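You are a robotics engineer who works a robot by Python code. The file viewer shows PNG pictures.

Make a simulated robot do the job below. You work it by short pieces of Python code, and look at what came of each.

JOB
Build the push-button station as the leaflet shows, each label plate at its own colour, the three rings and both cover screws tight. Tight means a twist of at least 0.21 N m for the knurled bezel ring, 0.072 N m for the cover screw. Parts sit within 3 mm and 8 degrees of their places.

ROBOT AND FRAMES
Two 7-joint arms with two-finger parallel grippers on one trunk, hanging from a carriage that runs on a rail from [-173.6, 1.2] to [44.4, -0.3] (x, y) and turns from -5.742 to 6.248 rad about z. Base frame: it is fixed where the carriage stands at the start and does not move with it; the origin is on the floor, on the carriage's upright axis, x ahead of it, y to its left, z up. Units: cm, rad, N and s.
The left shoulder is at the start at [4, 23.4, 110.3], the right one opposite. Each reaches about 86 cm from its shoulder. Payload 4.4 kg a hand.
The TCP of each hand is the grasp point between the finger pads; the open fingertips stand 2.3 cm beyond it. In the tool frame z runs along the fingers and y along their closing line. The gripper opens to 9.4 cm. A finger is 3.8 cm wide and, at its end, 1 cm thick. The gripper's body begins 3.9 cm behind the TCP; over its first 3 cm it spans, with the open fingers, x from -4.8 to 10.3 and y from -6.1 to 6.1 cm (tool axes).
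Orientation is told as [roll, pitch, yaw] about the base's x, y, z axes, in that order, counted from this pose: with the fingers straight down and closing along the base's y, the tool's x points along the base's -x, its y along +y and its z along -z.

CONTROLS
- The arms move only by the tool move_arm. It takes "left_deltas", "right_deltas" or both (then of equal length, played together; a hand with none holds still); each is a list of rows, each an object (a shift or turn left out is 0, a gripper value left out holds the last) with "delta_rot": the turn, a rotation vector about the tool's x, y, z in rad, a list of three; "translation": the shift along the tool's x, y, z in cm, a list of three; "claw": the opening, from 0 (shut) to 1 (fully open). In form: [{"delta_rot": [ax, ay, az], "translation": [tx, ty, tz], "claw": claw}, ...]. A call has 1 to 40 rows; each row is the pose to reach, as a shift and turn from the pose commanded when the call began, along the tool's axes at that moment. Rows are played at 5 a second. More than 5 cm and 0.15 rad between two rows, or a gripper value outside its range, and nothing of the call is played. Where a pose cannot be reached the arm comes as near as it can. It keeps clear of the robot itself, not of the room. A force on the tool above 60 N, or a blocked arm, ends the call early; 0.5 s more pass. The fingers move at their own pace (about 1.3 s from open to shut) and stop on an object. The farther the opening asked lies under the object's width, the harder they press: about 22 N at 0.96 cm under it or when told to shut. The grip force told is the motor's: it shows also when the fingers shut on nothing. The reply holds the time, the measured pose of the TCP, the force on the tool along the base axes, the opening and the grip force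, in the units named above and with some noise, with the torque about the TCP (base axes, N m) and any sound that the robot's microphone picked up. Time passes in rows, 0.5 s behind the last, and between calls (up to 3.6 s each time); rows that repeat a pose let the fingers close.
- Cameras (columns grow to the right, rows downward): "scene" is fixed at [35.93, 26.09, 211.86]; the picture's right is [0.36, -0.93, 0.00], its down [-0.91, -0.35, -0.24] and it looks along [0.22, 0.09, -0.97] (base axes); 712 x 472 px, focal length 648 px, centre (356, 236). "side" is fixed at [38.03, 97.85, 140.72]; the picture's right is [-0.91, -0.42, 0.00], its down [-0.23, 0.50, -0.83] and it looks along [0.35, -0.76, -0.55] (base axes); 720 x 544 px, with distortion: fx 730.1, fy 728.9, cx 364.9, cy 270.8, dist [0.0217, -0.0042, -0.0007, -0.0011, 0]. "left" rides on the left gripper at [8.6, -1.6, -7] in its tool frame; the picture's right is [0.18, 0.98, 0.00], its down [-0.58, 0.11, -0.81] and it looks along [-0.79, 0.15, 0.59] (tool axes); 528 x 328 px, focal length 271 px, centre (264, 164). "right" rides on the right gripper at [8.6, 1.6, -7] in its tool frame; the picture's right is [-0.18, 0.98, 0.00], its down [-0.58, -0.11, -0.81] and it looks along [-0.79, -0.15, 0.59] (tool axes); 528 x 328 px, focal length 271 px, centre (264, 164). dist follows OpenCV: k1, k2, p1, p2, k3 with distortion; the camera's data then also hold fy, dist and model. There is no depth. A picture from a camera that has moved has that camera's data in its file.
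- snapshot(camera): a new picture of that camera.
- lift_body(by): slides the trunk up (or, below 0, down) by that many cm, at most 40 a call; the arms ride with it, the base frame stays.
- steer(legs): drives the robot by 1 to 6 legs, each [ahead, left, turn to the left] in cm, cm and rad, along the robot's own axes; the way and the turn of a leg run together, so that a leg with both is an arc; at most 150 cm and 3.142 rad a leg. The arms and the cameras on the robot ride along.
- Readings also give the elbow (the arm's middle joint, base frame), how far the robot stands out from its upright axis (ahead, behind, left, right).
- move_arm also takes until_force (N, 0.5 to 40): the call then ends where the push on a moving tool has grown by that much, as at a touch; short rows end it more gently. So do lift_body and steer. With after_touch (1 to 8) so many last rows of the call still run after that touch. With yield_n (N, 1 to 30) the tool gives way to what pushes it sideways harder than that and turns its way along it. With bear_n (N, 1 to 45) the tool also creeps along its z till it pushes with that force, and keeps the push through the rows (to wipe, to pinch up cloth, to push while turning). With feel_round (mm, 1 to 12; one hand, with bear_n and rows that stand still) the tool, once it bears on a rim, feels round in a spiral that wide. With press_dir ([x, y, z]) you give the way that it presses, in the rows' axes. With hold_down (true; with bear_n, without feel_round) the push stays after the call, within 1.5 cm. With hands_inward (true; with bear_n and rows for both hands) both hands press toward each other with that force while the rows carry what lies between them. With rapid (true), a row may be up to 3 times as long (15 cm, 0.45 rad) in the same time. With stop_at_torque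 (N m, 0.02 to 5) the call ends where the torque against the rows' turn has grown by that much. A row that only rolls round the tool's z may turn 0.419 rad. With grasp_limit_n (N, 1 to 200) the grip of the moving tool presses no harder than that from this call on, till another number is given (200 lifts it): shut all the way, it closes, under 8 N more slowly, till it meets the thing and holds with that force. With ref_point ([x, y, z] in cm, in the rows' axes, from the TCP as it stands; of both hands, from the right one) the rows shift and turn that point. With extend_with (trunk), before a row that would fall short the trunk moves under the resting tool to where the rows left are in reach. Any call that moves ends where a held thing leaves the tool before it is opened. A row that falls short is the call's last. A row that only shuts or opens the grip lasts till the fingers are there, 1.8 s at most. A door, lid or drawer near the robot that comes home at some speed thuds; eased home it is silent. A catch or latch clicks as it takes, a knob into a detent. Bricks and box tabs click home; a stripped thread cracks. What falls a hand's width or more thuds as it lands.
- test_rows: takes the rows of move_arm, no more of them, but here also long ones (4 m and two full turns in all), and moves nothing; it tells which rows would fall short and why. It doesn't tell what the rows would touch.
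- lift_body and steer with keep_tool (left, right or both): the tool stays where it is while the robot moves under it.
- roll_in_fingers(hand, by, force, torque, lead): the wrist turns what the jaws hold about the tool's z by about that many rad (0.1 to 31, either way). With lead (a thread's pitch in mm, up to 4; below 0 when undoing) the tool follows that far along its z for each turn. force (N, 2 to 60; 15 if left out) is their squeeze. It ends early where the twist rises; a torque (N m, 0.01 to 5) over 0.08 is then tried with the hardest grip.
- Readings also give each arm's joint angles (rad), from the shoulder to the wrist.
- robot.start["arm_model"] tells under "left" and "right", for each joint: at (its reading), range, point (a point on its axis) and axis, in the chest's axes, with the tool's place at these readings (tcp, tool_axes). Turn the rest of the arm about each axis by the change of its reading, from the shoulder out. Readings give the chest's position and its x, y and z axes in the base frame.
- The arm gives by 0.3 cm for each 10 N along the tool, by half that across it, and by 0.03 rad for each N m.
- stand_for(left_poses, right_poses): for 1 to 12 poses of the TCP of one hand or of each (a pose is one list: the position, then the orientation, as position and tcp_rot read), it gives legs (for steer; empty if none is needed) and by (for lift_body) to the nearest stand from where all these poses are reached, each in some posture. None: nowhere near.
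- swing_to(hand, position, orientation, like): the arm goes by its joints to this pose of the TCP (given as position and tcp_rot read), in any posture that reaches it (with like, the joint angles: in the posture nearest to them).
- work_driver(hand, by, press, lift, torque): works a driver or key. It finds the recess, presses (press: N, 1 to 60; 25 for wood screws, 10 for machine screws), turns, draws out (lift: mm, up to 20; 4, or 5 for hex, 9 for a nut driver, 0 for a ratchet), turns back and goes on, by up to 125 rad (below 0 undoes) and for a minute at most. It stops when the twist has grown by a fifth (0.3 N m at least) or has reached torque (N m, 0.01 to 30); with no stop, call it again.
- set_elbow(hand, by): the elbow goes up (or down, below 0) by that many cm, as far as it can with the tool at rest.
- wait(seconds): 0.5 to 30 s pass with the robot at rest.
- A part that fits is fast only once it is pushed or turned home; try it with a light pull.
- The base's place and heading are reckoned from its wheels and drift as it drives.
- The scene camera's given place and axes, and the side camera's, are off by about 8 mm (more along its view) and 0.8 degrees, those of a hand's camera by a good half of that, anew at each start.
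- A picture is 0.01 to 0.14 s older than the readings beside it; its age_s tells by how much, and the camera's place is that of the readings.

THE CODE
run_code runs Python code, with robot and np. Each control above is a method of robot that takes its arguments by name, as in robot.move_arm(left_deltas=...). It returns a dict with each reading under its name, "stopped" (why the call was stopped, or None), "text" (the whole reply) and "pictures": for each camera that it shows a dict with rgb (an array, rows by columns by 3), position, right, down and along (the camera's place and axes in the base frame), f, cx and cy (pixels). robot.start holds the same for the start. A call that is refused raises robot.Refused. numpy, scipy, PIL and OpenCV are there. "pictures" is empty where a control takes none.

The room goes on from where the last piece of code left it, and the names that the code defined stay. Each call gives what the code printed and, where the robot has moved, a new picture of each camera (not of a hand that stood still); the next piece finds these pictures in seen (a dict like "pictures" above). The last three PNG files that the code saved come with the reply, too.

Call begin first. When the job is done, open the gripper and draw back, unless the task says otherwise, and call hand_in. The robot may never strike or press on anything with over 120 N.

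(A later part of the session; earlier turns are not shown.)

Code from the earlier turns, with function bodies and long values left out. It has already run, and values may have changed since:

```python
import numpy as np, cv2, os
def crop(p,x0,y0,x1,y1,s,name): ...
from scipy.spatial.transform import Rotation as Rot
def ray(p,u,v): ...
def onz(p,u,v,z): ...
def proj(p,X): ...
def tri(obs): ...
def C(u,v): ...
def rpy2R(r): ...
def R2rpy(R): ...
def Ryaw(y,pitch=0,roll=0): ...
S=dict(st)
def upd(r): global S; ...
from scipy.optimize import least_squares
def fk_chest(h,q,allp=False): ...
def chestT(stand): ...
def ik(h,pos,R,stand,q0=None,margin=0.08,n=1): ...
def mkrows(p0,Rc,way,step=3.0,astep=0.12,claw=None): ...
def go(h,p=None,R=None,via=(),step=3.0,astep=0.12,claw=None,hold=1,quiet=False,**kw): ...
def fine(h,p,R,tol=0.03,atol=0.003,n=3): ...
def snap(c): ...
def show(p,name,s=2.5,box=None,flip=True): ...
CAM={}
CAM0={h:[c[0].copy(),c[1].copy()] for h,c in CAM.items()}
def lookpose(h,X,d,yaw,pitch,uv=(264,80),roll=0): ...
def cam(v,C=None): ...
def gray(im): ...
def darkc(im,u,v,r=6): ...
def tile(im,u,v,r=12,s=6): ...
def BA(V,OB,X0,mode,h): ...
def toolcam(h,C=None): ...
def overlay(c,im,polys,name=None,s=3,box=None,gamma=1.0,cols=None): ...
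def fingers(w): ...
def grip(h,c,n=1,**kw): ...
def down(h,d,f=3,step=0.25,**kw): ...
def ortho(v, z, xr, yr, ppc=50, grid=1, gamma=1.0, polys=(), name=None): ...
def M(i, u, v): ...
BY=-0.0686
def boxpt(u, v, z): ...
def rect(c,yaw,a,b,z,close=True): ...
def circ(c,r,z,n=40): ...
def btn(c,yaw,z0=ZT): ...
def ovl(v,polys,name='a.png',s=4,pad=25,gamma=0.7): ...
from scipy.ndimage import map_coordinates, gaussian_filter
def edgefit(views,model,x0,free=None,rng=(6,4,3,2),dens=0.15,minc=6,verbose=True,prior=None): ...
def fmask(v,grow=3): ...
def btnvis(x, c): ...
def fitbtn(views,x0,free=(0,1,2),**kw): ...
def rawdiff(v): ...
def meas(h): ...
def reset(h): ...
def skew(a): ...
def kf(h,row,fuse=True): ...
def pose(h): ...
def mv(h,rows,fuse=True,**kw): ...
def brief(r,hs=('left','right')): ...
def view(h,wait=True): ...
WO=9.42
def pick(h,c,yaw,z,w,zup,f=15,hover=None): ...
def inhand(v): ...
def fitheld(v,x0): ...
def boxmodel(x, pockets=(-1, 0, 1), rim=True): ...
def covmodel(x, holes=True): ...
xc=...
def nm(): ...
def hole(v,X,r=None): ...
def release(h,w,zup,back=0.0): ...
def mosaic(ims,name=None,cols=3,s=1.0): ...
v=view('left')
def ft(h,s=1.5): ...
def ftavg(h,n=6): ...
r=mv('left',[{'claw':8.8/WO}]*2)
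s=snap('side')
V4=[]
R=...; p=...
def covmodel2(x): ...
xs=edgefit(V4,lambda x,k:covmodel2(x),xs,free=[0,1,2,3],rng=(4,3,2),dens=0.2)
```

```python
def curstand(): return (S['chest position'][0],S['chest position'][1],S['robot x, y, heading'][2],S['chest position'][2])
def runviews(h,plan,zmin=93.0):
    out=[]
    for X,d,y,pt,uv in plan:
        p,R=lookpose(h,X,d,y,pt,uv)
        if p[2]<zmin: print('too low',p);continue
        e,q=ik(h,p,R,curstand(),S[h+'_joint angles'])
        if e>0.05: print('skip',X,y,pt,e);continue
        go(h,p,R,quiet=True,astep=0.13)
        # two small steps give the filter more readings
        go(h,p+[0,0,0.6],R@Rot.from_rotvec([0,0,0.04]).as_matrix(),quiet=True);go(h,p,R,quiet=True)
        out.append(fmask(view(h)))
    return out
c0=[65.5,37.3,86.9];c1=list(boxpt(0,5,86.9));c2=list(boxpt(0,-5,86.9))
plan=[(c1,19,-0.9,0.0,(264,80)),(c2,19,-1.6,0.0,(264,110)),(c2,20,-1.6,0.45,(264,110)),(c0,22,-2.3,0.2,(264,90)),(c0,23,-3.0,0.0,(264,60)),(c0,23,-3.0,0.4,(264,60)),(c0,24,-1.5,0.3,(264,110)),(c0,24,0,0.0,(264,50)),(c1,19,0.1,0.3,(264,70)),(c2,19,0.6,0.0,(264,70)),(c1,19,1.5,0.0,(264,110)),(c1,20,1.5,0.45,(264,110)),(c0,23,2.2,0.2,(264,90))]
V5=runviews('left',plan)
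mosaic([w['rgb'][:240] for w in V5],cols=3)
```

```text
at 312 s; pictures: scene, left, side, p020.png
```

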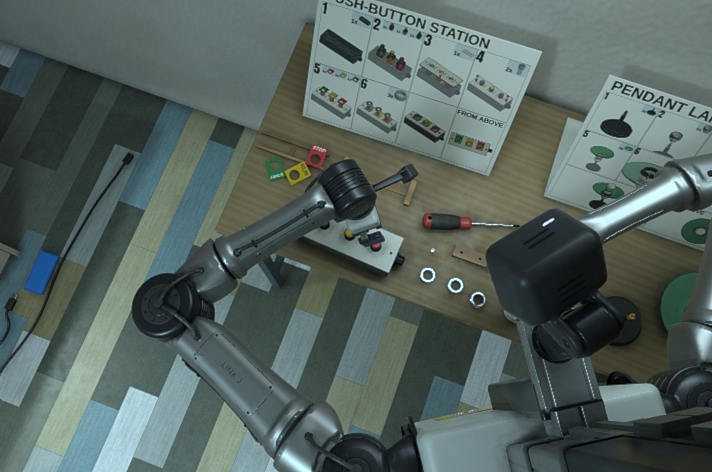

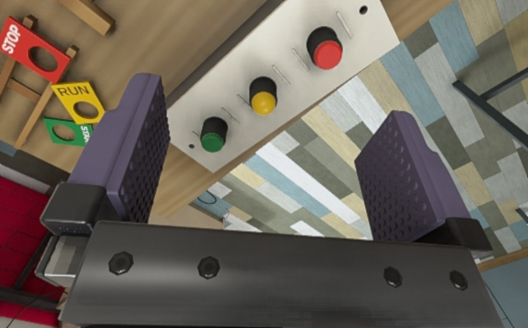

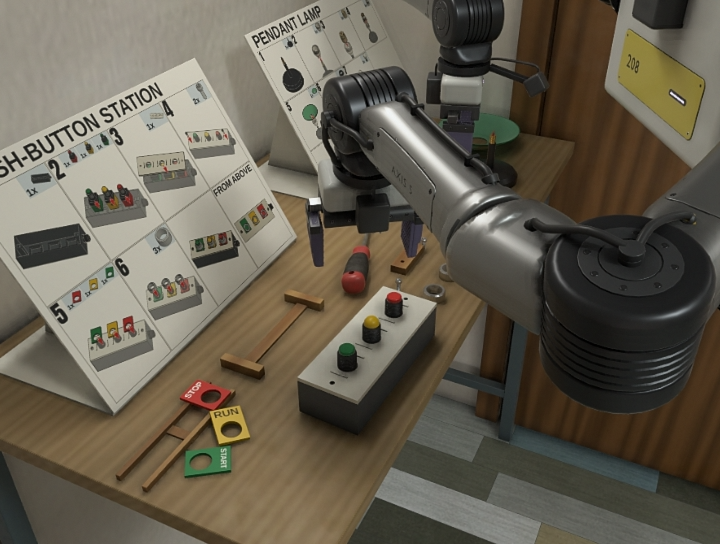

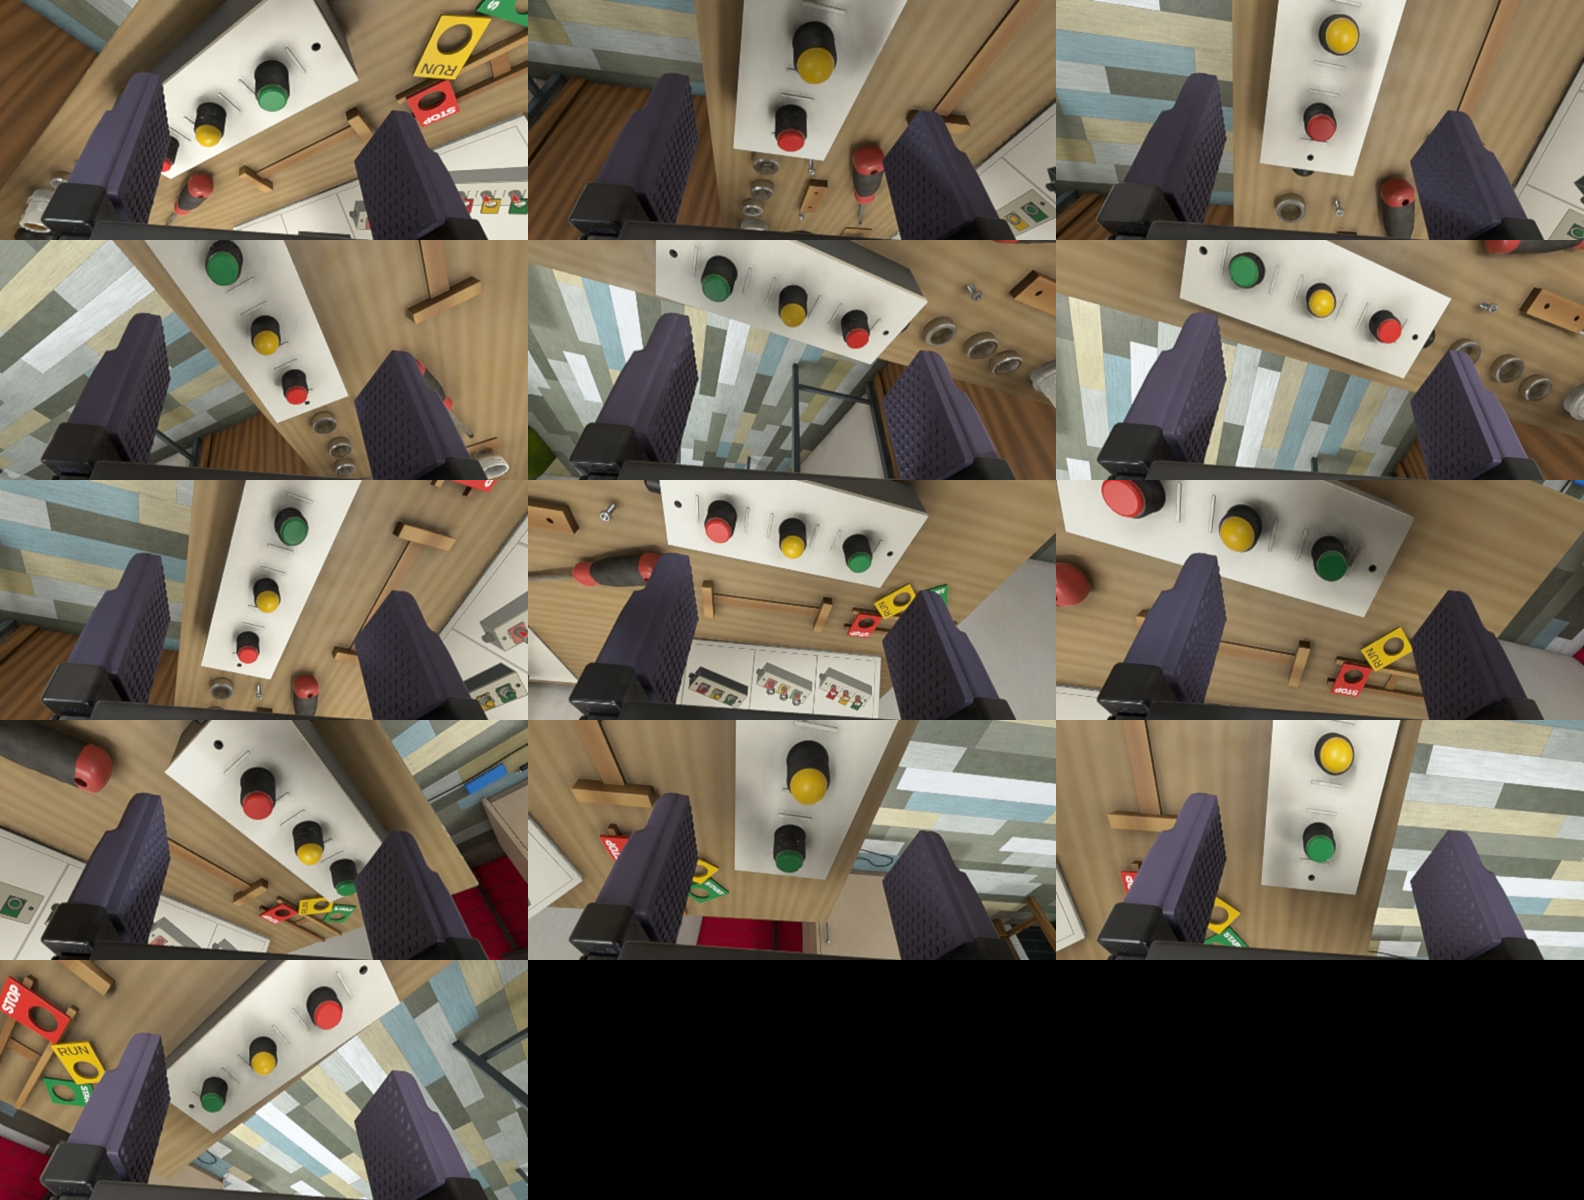

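```python
def covgeom(x):
    ca,sa=np.cos(x[2]),np.sin(x[2])
    return np.array(rect(x[:2],x[2],x[4],x[5],x[3])),[np.array([x[0]-sa*k*x[6],x[1]+ca*k*x[6],x[3]]) for k in(1,-1)]
def barrelmask(c,x,shape):
    m=np.zeros(shape,np.uint8);ca,sa=np.cos(x[2]),np.sin(x[2])
    for k in(-1,0,1):
        cc=[x[0]-sa*k*5.6,x[1]+ca*k*5.6];pts=np.array(circ(cc,1.2,x[3],12)+circ(cc,1.1,x[3]+2.5,12))
        cv2.fillConvexPoly(m,cv2.convexHull(np.round(proj(c,pts)).astype(np.int32)),1)
    return cv2.dilate(m,np.ones((7,7),np.uint8))>0
def covfeat(v,x,c=None,R_=3):
    c=c or cam(v);Rr,H=covgeom(x);m=v['mask']|barrelmask(c,x,v['mask'].shape);im=gaussian_filter(v['rgb'].astype(float),(0.5,0.5,0))
    inside=lambda uv,b:(uv[...,0]>b)&(uv[...,0]<527-b)&(uv[...,1]>b)&(uv[...,1]<327-b)
    F={'h':[],'e':[]}
    for k,X in enumerate(H):
        uv=proj(c,X)
        if inside(uv,7) and not m[int(uv[1]),int(uv[0])]:
            _,uv2=hole({'rgb':v['rgb'],**c},X)
            if np.linalg.norm(np.array(uv2)-uv)<R_+2: F['h'].append((k,np.array(uv2)))
    for i in range(4):
        a,b=Rr[i],Rr[i+1];mid=(a+b)/2;n3=mid[:2]-x[:2];n3/=np.linalg.norm(n3)
        if n3@(c['position'][:2]-mid[:2])>0.3: continue
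        t=np.linspace(0.04,0.96,int(np.linalg.norm(b-a)/0.4));A=a+t[:,None]*(b-a);uv=proj(c,A);n=proj(c,A+np.r_[n3,0]*0.01)-uv;tt=proj(c,A+(b-a)*0.001)-uv;tt/=np.linalg.norm(tt,axis=1,keepdims=True)
        n=n-(n*tt).sum(1,keepdims=True)*tt;n/=np.linalg.norm(n,axis=1,keepdims=True)
        for u,nn in zip(uv,n):
            if not inside(u,5) or m[int(u[1]),int(u[0])]: continue
            o=np.arange(-R_-.5,R_+.51,.25);pp=u+o[:,None]*nn;val=map_coordinates(im[...,2],[pp[:,1],pp[:,0]],order=1)
            g=val[:-4]-val[4:];oo=o[2:-2];j=g.argmax()
            if g[j]<15 or abs(oo[j])>R_-.3: continue
            wv=np.clip(g-.5*g[j],0,None)*(np.abs(oo-oo[j])<=1.25);F['e'].append((i,u+nn*(wv*oo).sum()/wv.sum()))
    return F
def calib(h,V,x0,C0,fixcover=False,iters=(5,3,2)):
    n=len(V);par=np.r_[np.zeros(6),x0,0.3,np.zeros(6*n)]
    def cams(par):
        C=[C0[0]+par[:3],C0[1]@Rot.from_rotvec(par[3:6]).as_matrix()];out=[]
        for k,v in enumerate(V):
            d=par[14+6*k:20+6*k];out.append(cam({'h':h,'rgb':v['rgb'],'tp':v['tp']+d[:3],'tR':Rot.from_rotvec(d[3:]).as_matrix()@v['tR']},C))
        return C,out
    for R_ in iters:
        _,cs=cams(par);FF=[covfeat(v,par[6:13],c,R_) for v,c in zip(V,cs)]
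        def f(par):
            _,cs=cams(par);Rr,H=covgeom(par[6:13]);out=[]
            for F,c in zip(FF,cs):
                for k,uv in F['h']: out.append((proj(c,H[k])-uv)/0.15)
                Rc=np.array([c['right'],c['down'],c['along']])
                for i in range(4):
                    pts=np.array([u for j,u in F['e'] if j==i])
                    if len(pts)==0: continue
                    l=np.cross(Rc@(Rr[i]-c['position']),Rc@(Rr[i+1]-c['position']));l/=np.linalg.norm(l[:2])
                    if l@(Rc@(np.r_[par[6:8],par[9]]-c['position']))>0: l=-l
                    out.append((((pts-[263.5,163.5])@l[:2]+271*l[2])-par[13])/0.5)
            out.append(par[14:]/np.tile([0.04]*3+[0.002]*3,n));out.append(par[:3]/0.5);out.append(par[3:6]/0.01)
            out.append((par[6:13]-x0)/(np.array([.02,.02,.001,.02,.01,.01,.005]) if fixcover else 1.0))
            return np.concatenate(out)
        s=least_squares(f,par,loss='soft_l1',x_scale='jac');par=s.x
    J=s.jac;sd=np.sqrt(np.diag(np.linalg.inv(J.T@J)))
    print('cam',par[:6],'sd',sd[:6]);print('cover',par[6:13],'bias',par[13],'sd',sd[6:14]);print('pose corr',par[14:].reshape(-1,6).round(3));print('rms',np.sqrt(np.mean(s.fun**2)))
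    return cams(par)[0],par[6:13]
CL,xcov=calib('left',V4+V5,np.array([65.5,37.33,-0.068,86.88,7.6,20.0,8.9]),CAM['left'])
```

```text
cam [-0.058  0.109 -0.165  0.004 -0.007  0.003] sd [0.066 0.04  0.113 0.002 0.002 0.003]
cover [65.579 37.308 -0.069 87.036  7.629 20.055  8.918] bias 0.14787407717785084 sd [0.014 0.014 0.003 0.069 0.045 0.09  0.036 0.185]
pose corr [[ 0.034  0.019  0.017  0.001 -0.001  0.002]
 [ 0.011  0.    -0.041  0.     0.    -0.001]
 [ 0.017 -0.008  0.062  0.    -0.     0.   ]
 [ 0.033  0.02  -0.029  0.001 -0.001  0.003]
 [ 0.021 -0.004  0.002 -0.001  0.     0.   ]
 [-0.016  0.015 -0.007  0.001  0.    -0.002]
 [ 0.018  0.015 -0.006  0.    -0.     0.001]
 [-0.028 -0.003 -0.002  0.     0.001  0.   ]
 [-0.043  0.02   0.015  0.001  0.003 -0.001]
 [ 0.007 -0.025 -0.009 -0.001 -0.001  0.002]
 [-0.015  0.009 -0.013  0.     0.     0.   ]
 [-0.042 -0.009  0.049  0.     0.    -0.002]
 [-0.023  0.004  0.016  0.     0.001 -0.001]
 [ 0.031 -0.004 -0.01  -0.    -0.    -0.001]
 [ 0.012 -0.039 -0.007 -0.001  0.    -0.001]
 [-0.033 -0.008 -0.051 -0.     0.     0.002]
 [-0.001 -0.01   0.032 -0.001  0.001 -0.001]]
rms 0.22408514186546855
at 312 s; pictures: none, as the robot has not moved
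```

```python
CAM['left']=CL
overlay(toolcam('left'),V5[7]['rgb'],fingers(9.42),nm(),s=3,box=(30,50,500,260),gamma=0.7);
go('left',[62,58,102],Ryaw(0.6),quiet=True)
reset('right');print(S['right_joint angles'],S['chest position'])
go('right',[68,20,100],Ryaw(0.4))
plan=[(c2,20,0.3,0.0,(264,70)),(c2,20,1.0,0.3,(264,90)),(c0,23,1.5,0.0,(264,110)),(c0,23,1.5,0.4,(264,110)),(c0,24,0.7,0.0,(264,70)),(c0,22,0,0.5,(264,70)),(c0,24,0,0.0,(264,50)),(c2,20,-0.7,0.1,(264,80)),(c2,20,-1.5,0.1,(264,110)),(c2,21,-1.5,0.45,(264,110)),(c2,22,-2.3,0.1,(264,80)),(c2,22,-2.9,0.1,(264,60))]
q=S['right_joint angles']
for X,d,y,pt,uv in plan:
    p,R=lookpose('right',X,d,y,pt,uv);e,q=ik('right',p,R,curstand(),q);print(p,round(e,2),q)
```

```text
[1.536, 0.684, -1.684, 2.503, -1.689, 1.517, -1.052] [35.27, -0.27, 119.76]
t=317.4 stopped=no
 right: p=[68.09, 20.02, 99.96] est=[68.06 20.01 99.98] rot=[0.001, 0.002, 0.397] F=[-1.0, -0.6, 0.6] mean=None T=[0.03, 0.01, 0.03] w=9.41 g=0.0
[62.575 32.113 96.266] 0.0 [ 1.463 -0.025 -1.664  1.657 -1.686  1.49  -1.195]
[64.055 31.965 96.158] 0.0 [ 1.405 -0.065 -1.603  1.437 -1.47   1.674 -2.072]
[63.72  30.746 96.783] 0.0 [ 1.449  0.024 -1.635  1.704 -1.7    1.521 -2.4  ]
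[64.029 35.11  98.598] 0.0 [ 1.493 -0.236 -1.661  1.202 -1.423  1.828 -2.628]
[61.219 34.947 99.565] 0.0 [ 1.456 -0.105 -1.564  1.564 -1.685  1.588 -1.62 ]
[67.553 38.051 98.33 ] 0.0 [ 1.309 -0.067 -1.381  1.185 -1.402  1.554 -1.358]
[ 61.988  38.018 100.396] 0.0 [ 1.465 -0.169 -1.543  1.419 -1.681  1.6   -1.004]
[63.929 34.254 96.145] 0.0 [ 1.335 -0.013 -1.52   1.583 -1.776  1.531 -0.304]
[65.851 36.299 94.993] 0.0 [ 1.282 -0.042 -1.479  1.502 -1.908  1.56   0.43 ]
[66.168 33.577 96.79 ] 0.0 [ 1.222  0.154 -1.438  1.82  -2.117  1.336  0.54 ]
[67.953 34.154 97.864] 0.0 [ 1.262  0.    -1.381  1.583 -1.978  1.722  1.22 ]
[67.221 32.193 98.562] 0.0 [ 1.206 -0.002 -1.315  1.648 -2.028  1.866  1.839]
at 317 s; pictures: scene, right, left, side, p021.png
```

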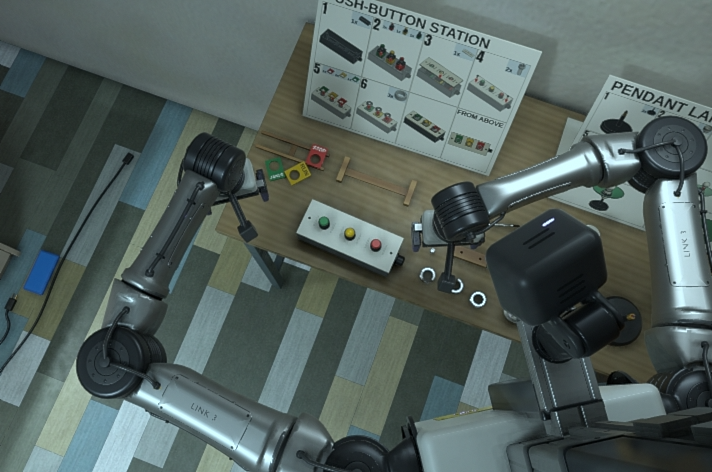

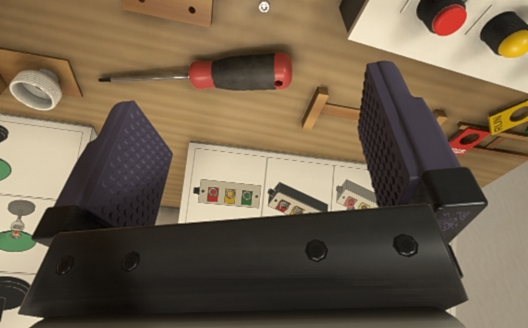

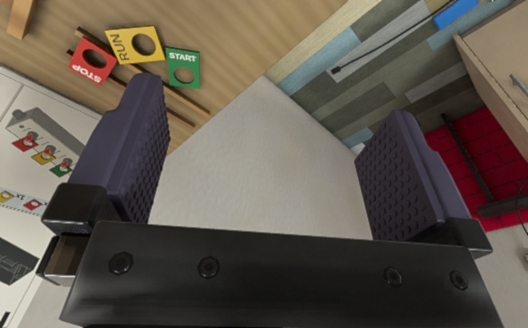

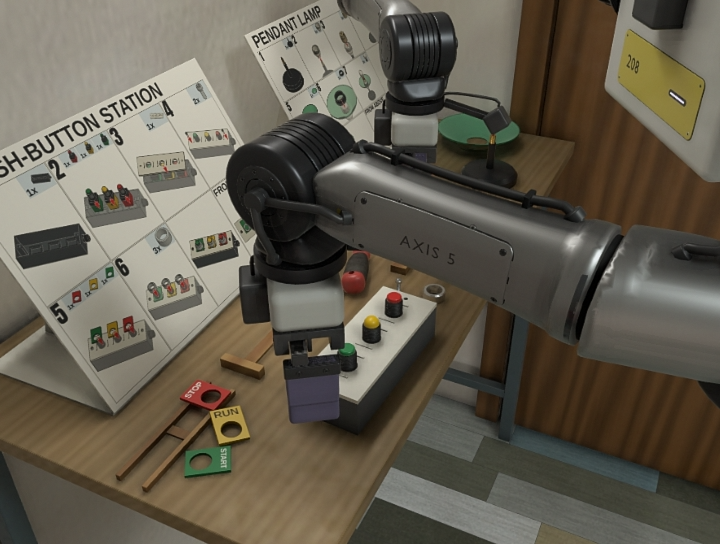

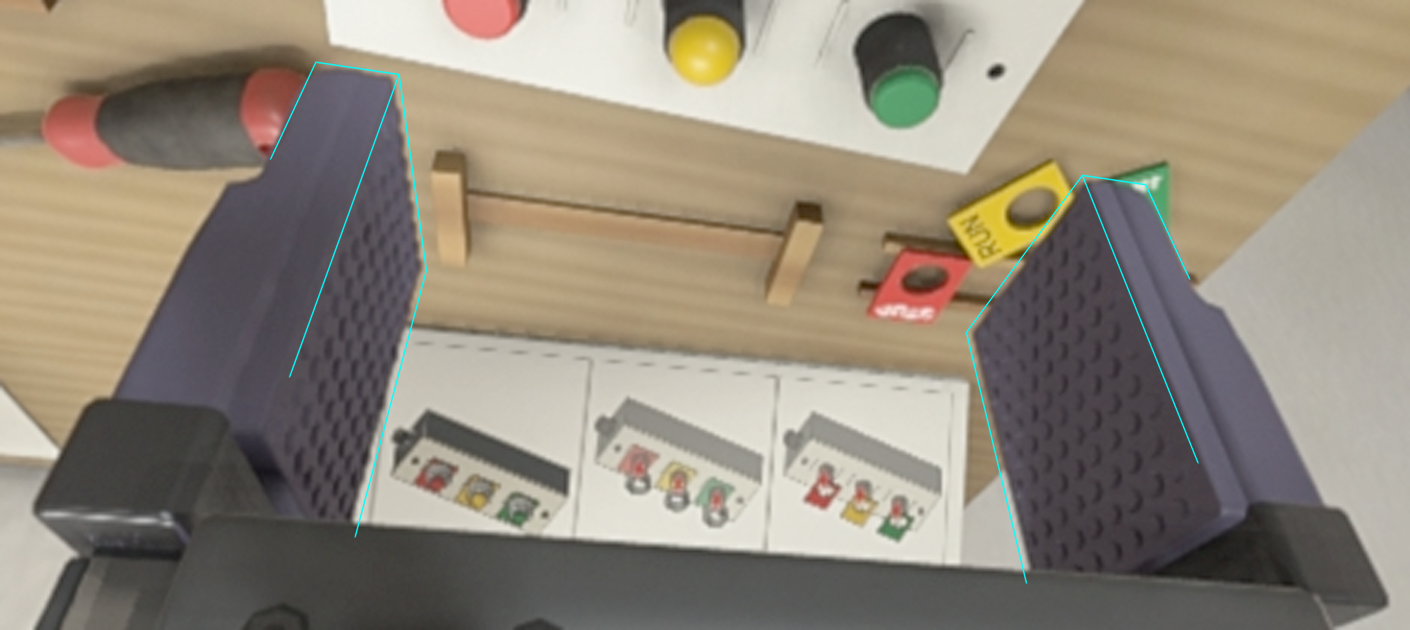

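```python
V6=runviews('right',plan)
print(S['right_elbow'])
# first a coarse start from the screw holes and finger corners
OBr=[]
mosaic([ovl(w,covmodel2([*xcov[:6],0,0,xcov[6],0.24]),None,s=1.3,pad=15,gamma=1) for w in V6],cols=4)
```

```text
[81.44, 3.4, 115.72]
at 357 s; pictures: scene, right, side, p022.png
```

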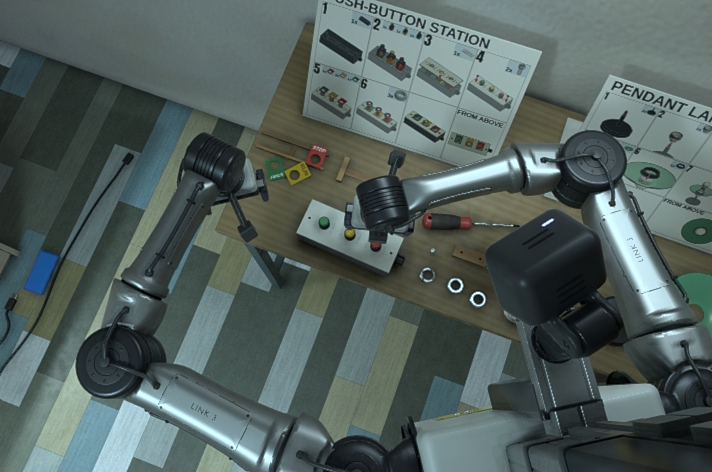

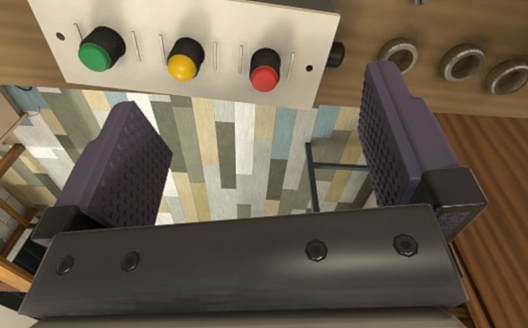

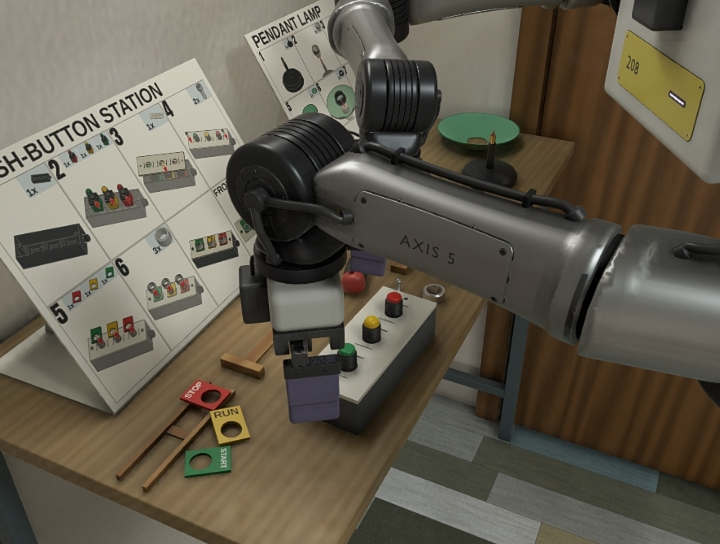

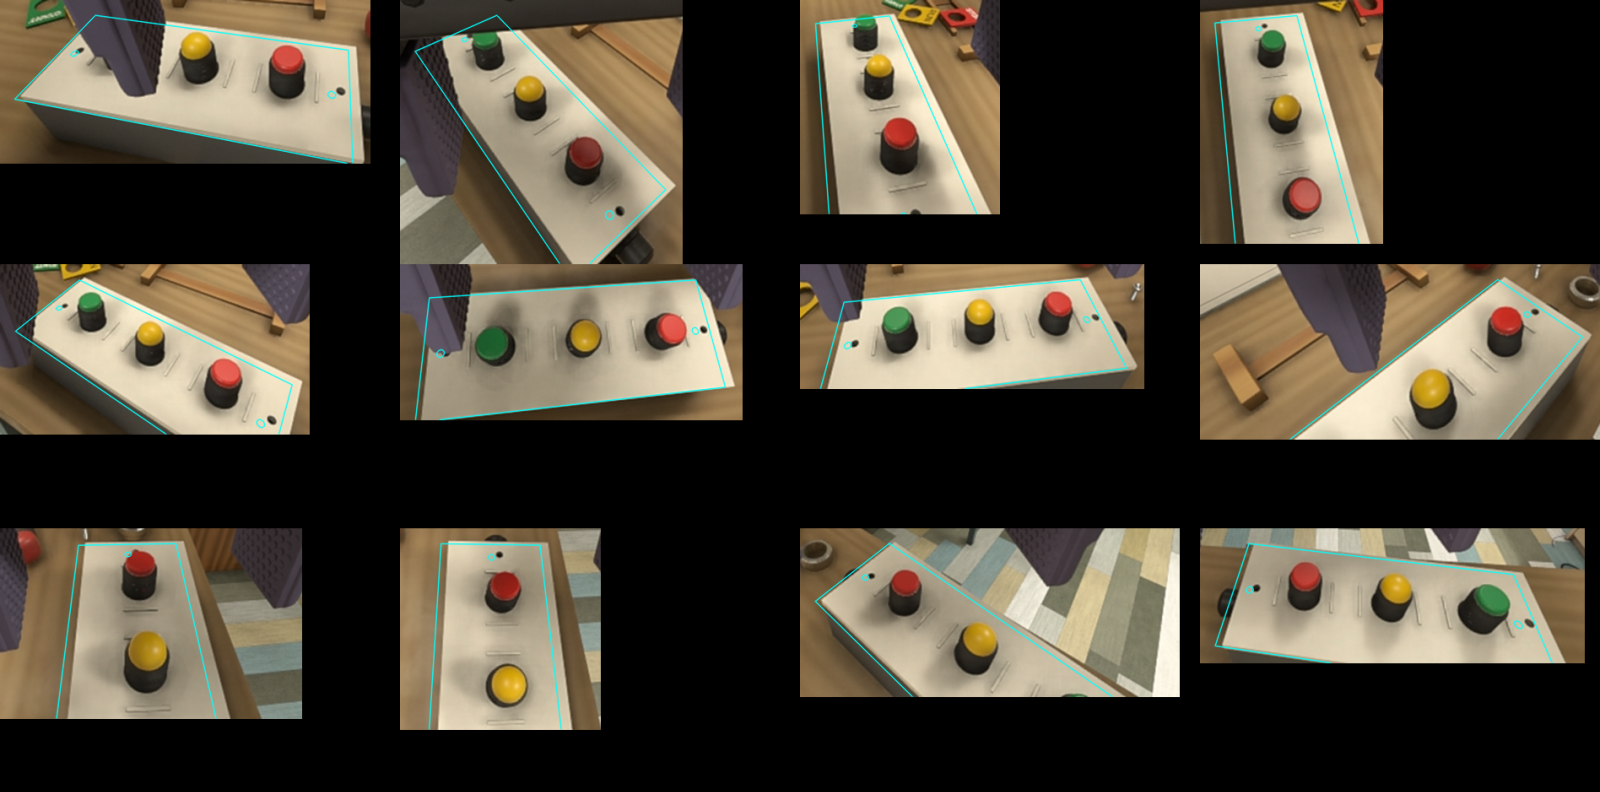

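```python
C0=[CAM0['right'][0]+[0,0.45,0],CAM0['right'][1]]
CAM['right']=C0
for w in V6: fmask(w,5)
CR,xcovR=calib('right',V6,xcov,C0,iters=(7,4,2))
CAM['right']=CR
print(CR[0],CL[0])
overlay(toolcam('right'),V6[6]['rgb'],fingers(9.41),nm(),s=3,box=(30,50,500,260),gamma=0.7);
```

```text
cam [ 0.031  0.149  0.253 -0.008 -0.001 -0.002] sd [0.106 0.07  0.151 0.002 0.004 0.004]
cover [65.588 37.316 -0.067 87.146  7.62  20.086  8.946] bias 0.39861886500116267 sd [0.027 0.033 0.006 0.103 0.07  0.159 0.068 0.218]
pose corr [[-0.011 -0.044  0.014 -0.     0.001 -0.   ]
 [-0.028 -0.055 -0.008 -0.001  0.    -0.002]
 [ 0.021  0.004 -0.037  0.001 -0.    -0.002]
 [-0.015  0.001  0.003 -0.001  0.    -0.001]
 [-0.022  0.02  -0.026  0.001  0.002 -0.001]
 [ 0.025 -0.034 -0.009 -0.001 -0.     0.001]
 [ 0.011  0.039 -0.008  0.001 -0.     0.001]
 [ 0.015 -0.006  0.004 -0.    -0.     0.001]
 [ 0.033  0.002  0.039  0.    -0.     0.001]
 [ 0.027  0.007  0.017  0.    -0.     0.003]
 [-0.036  0.009  0.041  0.     0.003  0.   ]
 [-0.02   0.03  -0.021  0.     0.002  0.   ]]
rms 0.2570891693441427
[ 8.584  2.129 -6.875] [ 8.771 -2.051 -6.504]
at 357 s; pictures: p023.png
```

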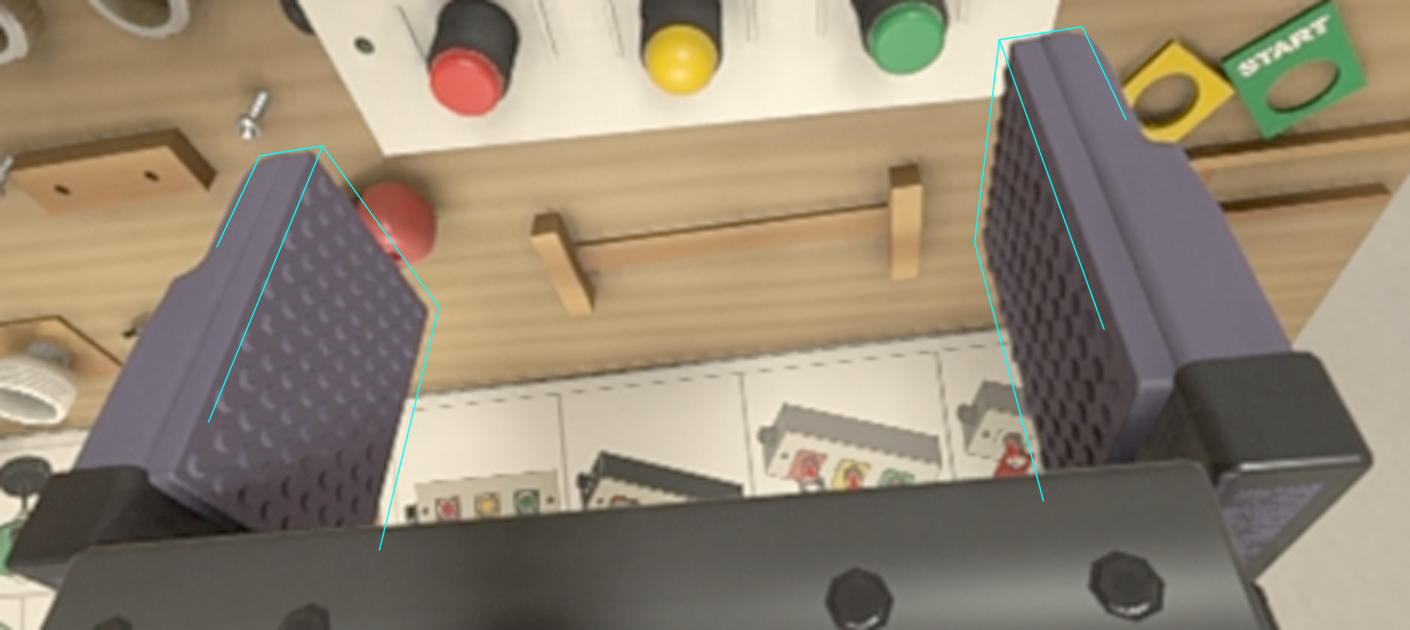

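```python
BOXC=np.array([65.583,37.312]);BY=-0.068;PY=BY+np.pi/2
go('right',[68,34,97],Ryaw(-1.7),claw=0,quiet=True)
zs=[]
pt=boxpt(2.95,-2.8,0)
go('right',[pt[0],pt[1],94],Ryaw(PY-np.pi),quiet=True)
go('right',[pt[0],pt[1],90.2],Ryaw(PY-np.pi),step=0.6,until_force=3)
def touch(h,d=1.5,f=3,step=0.05):
    z0=pose(h)[0][2];r=down(h,d,f=f,step=step);return r
for i in range(2):
    r=touch('right');zs.append(r['right_position'][2])
    p,R=pose('right');go('right',p+[0,0,0.8],R,quiet=True);print(meas('right')[0][2]-0.8)
print(zs)
```

```text
t=362.1 stopped=no
 right: p=[68.33, 34.33, 90.17] est=[68.33 34.32 90.19] rot=[-0.002, 0.001, -1.64] F=[-0.7, 0.2, 0.0] mean=None T=[0.01, 0.0, -0.02] w=0.0 g=17.2
t=366.6 stopped=stopped in row 20 (right hand): the force on the tool changed by as mu
 right: p=[68.39, 34.24, 89.48] est=[68.33 34.32 89.48] rot=[-0.002, 0.001, -1.64] F=[-0.7, 0.2, -0.6] mean=None T=[-0.05, -0.02, 0.0] w=0.0 g=17.5
  * stopped in row 20 (right hand): the force on the tool changed by as much as was asked; the commanded pose now lies on the row's line, as far along as the tool got
89.36
t=371.6 stopped=stopped in row 19 (right hand): the force on the tool changed by as mu
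 right: p=[68.39, 34.32, 89.43] est=[68.33 34.32 89.43] rot=[-0.002, 0.001, -1.64] F=[0.3, 0.0, 0.0] mean=None T=[-0.01, 0.01, -0.02] w=0.0 g=18.2
  * stopped in row 19 (right hand): the force on the tool changed by as much as was asked; the commanded pose now lies on the row's line, as far along as the tool got
89.3
[89.48, 89.43]
at 372 s; pictures: scene, right, side
```

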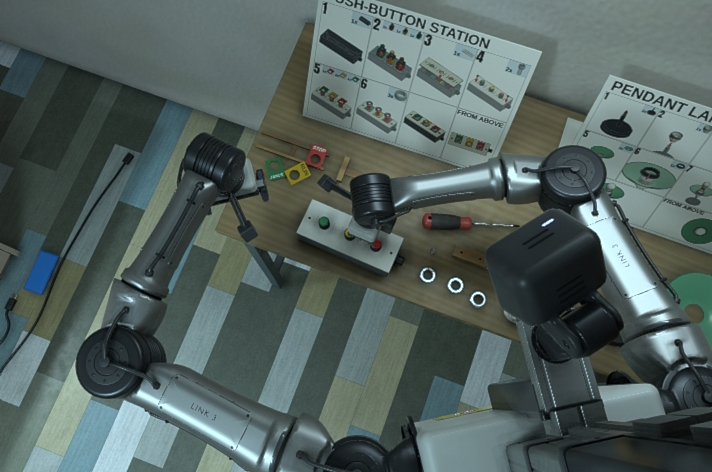

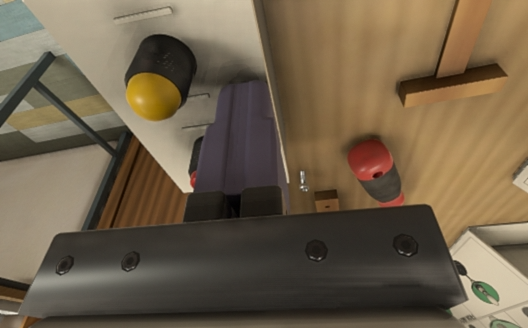

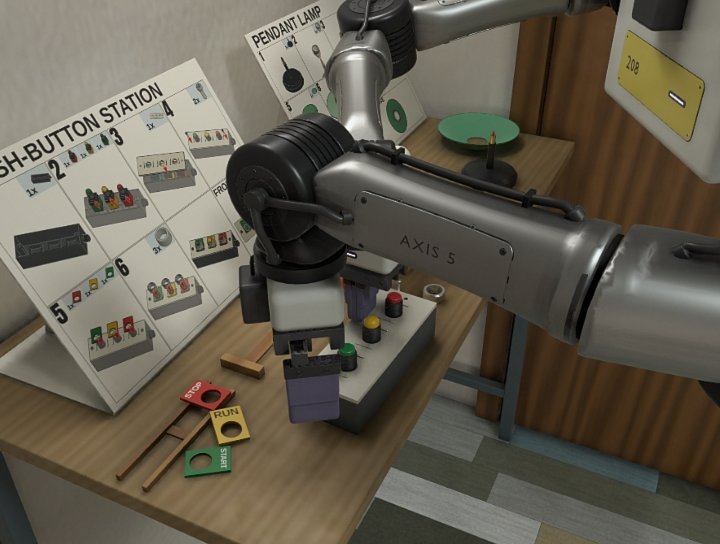

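```python
ZT=82.0;ZC=87.08
p,R=pose('right');go('right',p+[0,0,6],R,quiet=True)
go('right',[68,24,97],Ryaw(-0.8),claw=1,quiet=True)
plan=[([69.5,18,83],20,-0.8,0.3,(264,90)),([69,16,83],21,0,0.5,(264,90)),([77,15,83],22,0,0.4,(264,90)),([77,15,83],21,0.9,0.3,(264,90)),([70,15,83],21,1.5,0.35,(264,90)),([69.5,21,83],18,0.6,0.1,(264,90))]
V7=runviews('right',plan,zmin=91)
mosaic([w['rgb'][:215] for w in V7],cols=2,s=1.5)
```

```text
too low [68.073 19.978 90.379]
at 391 s; pictures: scene, right, side, p024.png
```

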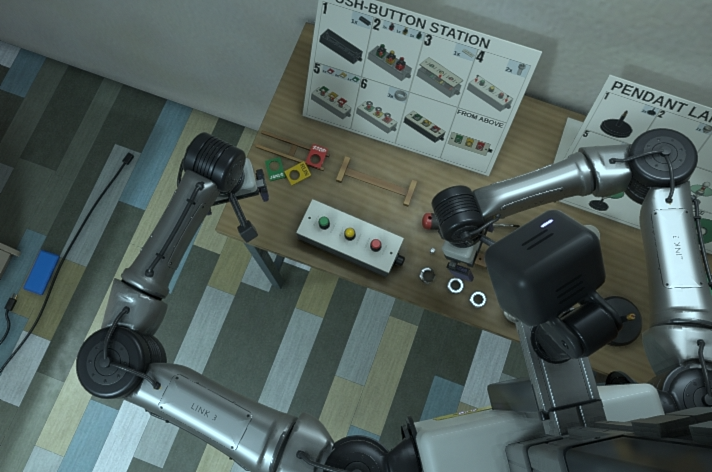

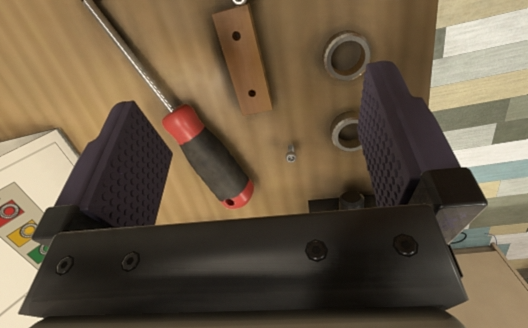

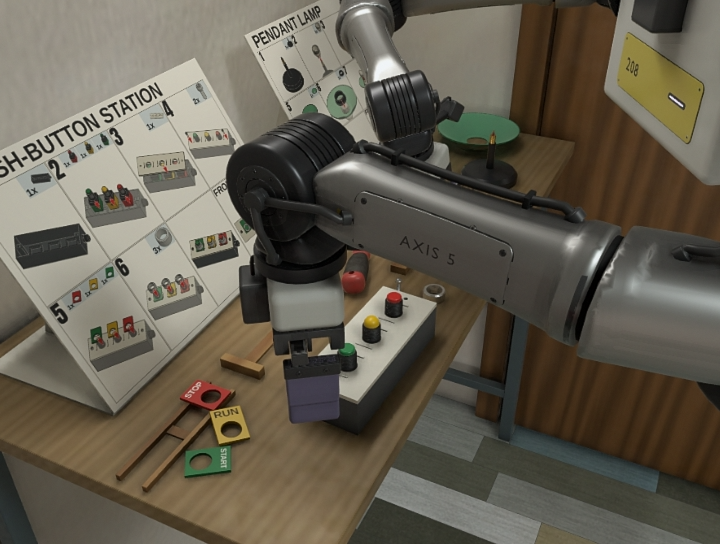

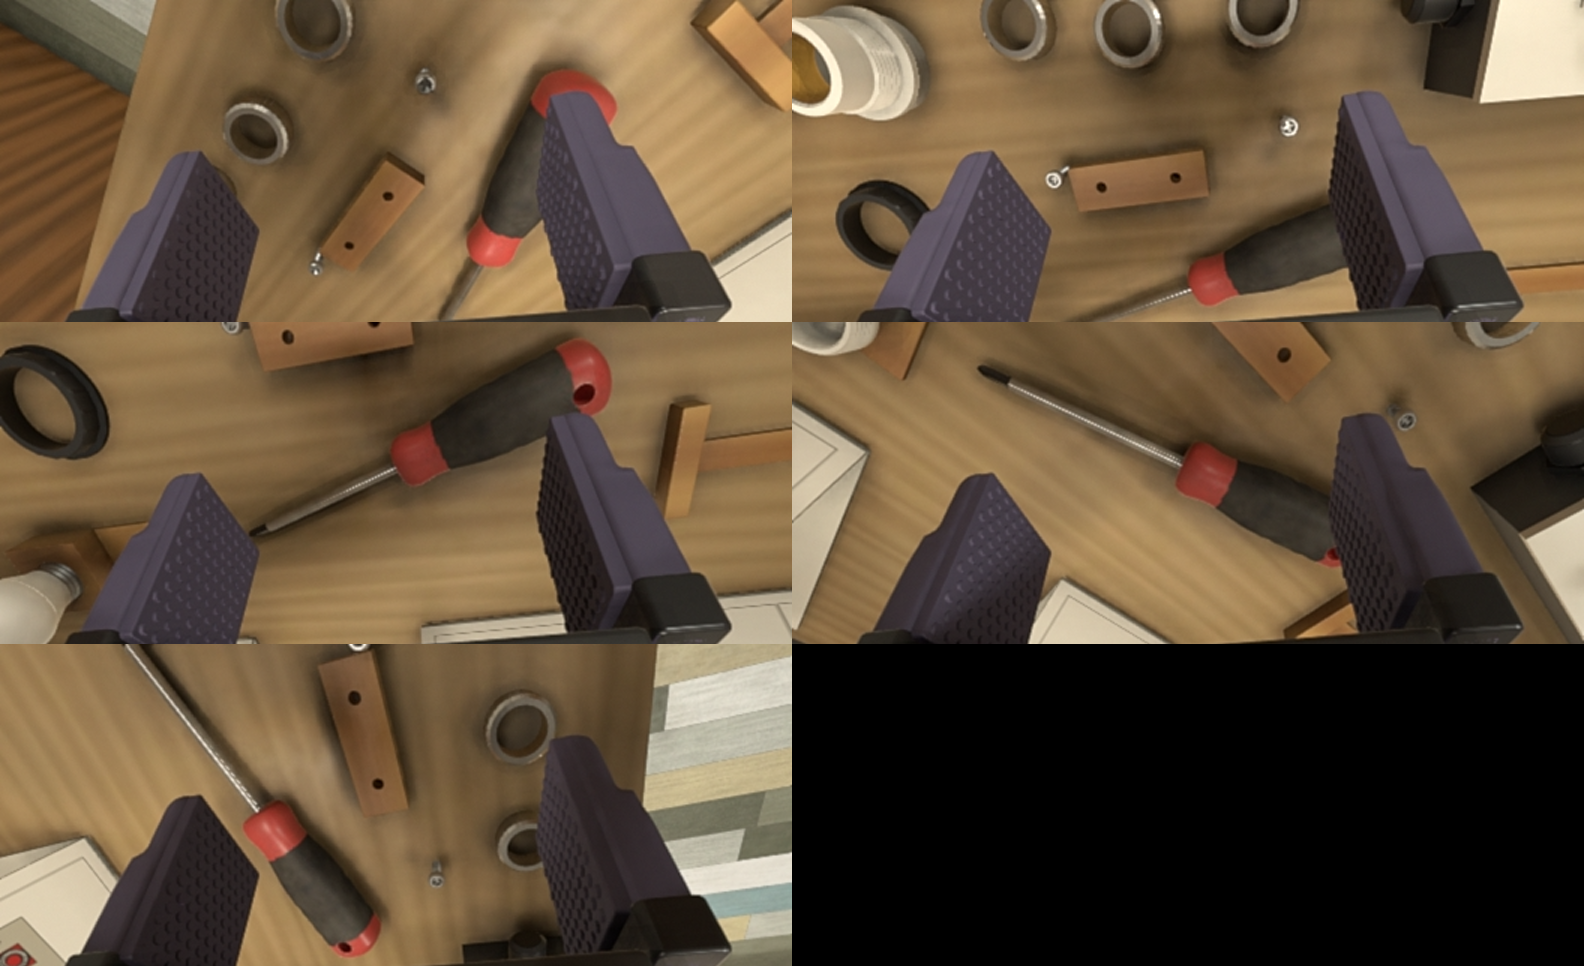

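```python
def M7(i,u,v): return (cam(V7[i]),(u-792*(i%2)+.5)/1.5-.5,(v-322*(i//2)+.5)/1.5-.5)
pts={'s1':[M7(0,425,83),M7(1,1289,127),M7(3,1406,421),M7(4,436,880)],
's2':[M7(0,316,269),M7(1,1053,180),M7(2,232,325)],
'bh1':[M7(0,388,196),M7(1,1176,178),M7(3,1285,355),M7(4,378,784)],
'bh2':[M7(0,349,246),M7(1,1101,187),M7(2,288,337),M7(4,354,698)],
'r1':[M7(0,313,24),M7(1,1261,10)],
'r2':[M7(0,255,134),M7(1,1129,33),M7(4,521,728)],
'tip':[M7(2,252,535),M7(3,978,368)],
'neck':[M7(0,480,266),M7(1,1192,291),M7(2,396,470),M7(3,1181,462),M7(4,258,809)]}
T3={}
for k,o in pts.items(): T3[k],e=tri(o);print(k,T3[k],e)
mosaic([ortho(V7[1],83.5,(60,74),(5,25),40),ortho(V7[0],83.5,(60,74),(5,25),40),ortho(V7[2],83.4,(71,85),(4,24),40),ortho(V7[3],83.4,(71,85),(4,24),40)],cols=2)
```

```text
s1 [69.105 20.827 83.818] [0.04, 0.12, 0.11, 0.03]
s2 [70.059  8.992 84.017] [0.07, 0.1, 0.07]
bh1 [70.953 15.054 83.191] [0.07, 0.12, 0.13, 0.06]
bh2 [70.933 11.036 83.219] [0.07, 0.08, 0.11, 0.07]
r1 [64.204 20.007 83.285] [0.06, 0.06]
r2 [63.966 14.035 82.928] [0.04, 0.18, 0.14]
tip [80.981  4.932 81.683] [0.03, 0.03]
neck [77.365 14.848 83.826] [0.16, 0.2, 0.19, 0.2, 0.22]
at 391 s; pictures: p025.png
```

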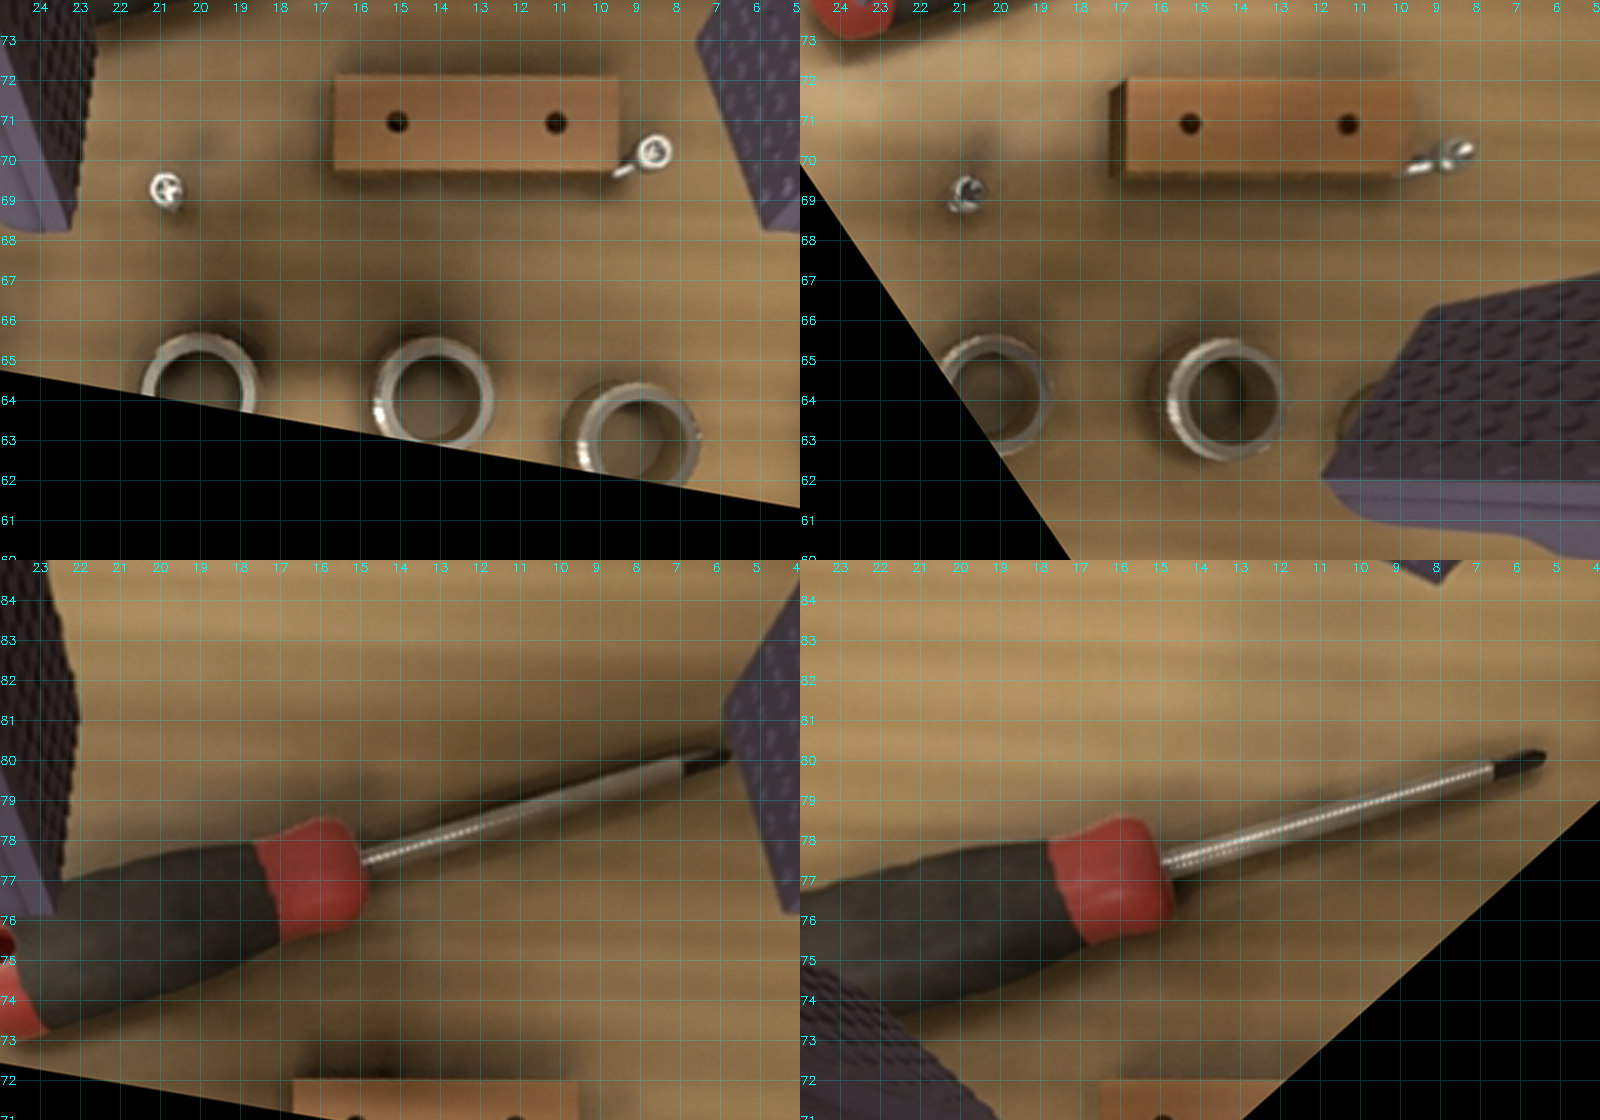

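```python
def screwpolys(c,ztop,L=1.6,hh=0.3,rh=0.4):
    return [circ(c,rh,ztop-hh,16),circ(c,rh*0.9,ztop-0.06,16),circ(c,0.2,ztop-hh-L,12),[[c[0],c[1],ztop],[c[0],c[1],ztop-hh-L]]]
def tcpfor(X,R,off): return np.array(X,float)-R@np.array(off,float)
s1=np.array([69.1,20.83])
go('right',[69.5,18,94],Ryaw(1.4),claw=4.0/WO,quiet=True)
V8=[]
for y,z in ((1.4,88.5),(0.2,90.5),(-1.57,90.5),(-1.57,87.8)):
    R=Ryaw(y);p=tcpfor([*s1,z],R,[1.2,0,0]);p0,R_=pose('right')
    go('right',p,R,quiet=True,via=[([p0[0],p0[1],max(p0[2],90.5)],R_)] if y!=1.4 else [([p[0],p[1],92],R)])
    V8.append(view('right'))
mosaic([ovl(w,screwpolys(s1,83.9),None,s=10,pad=14,gamma=0.9) for w in V8],cols=4)
```

```text
at 403 s; pictures: scene, right, side, p026.png
```

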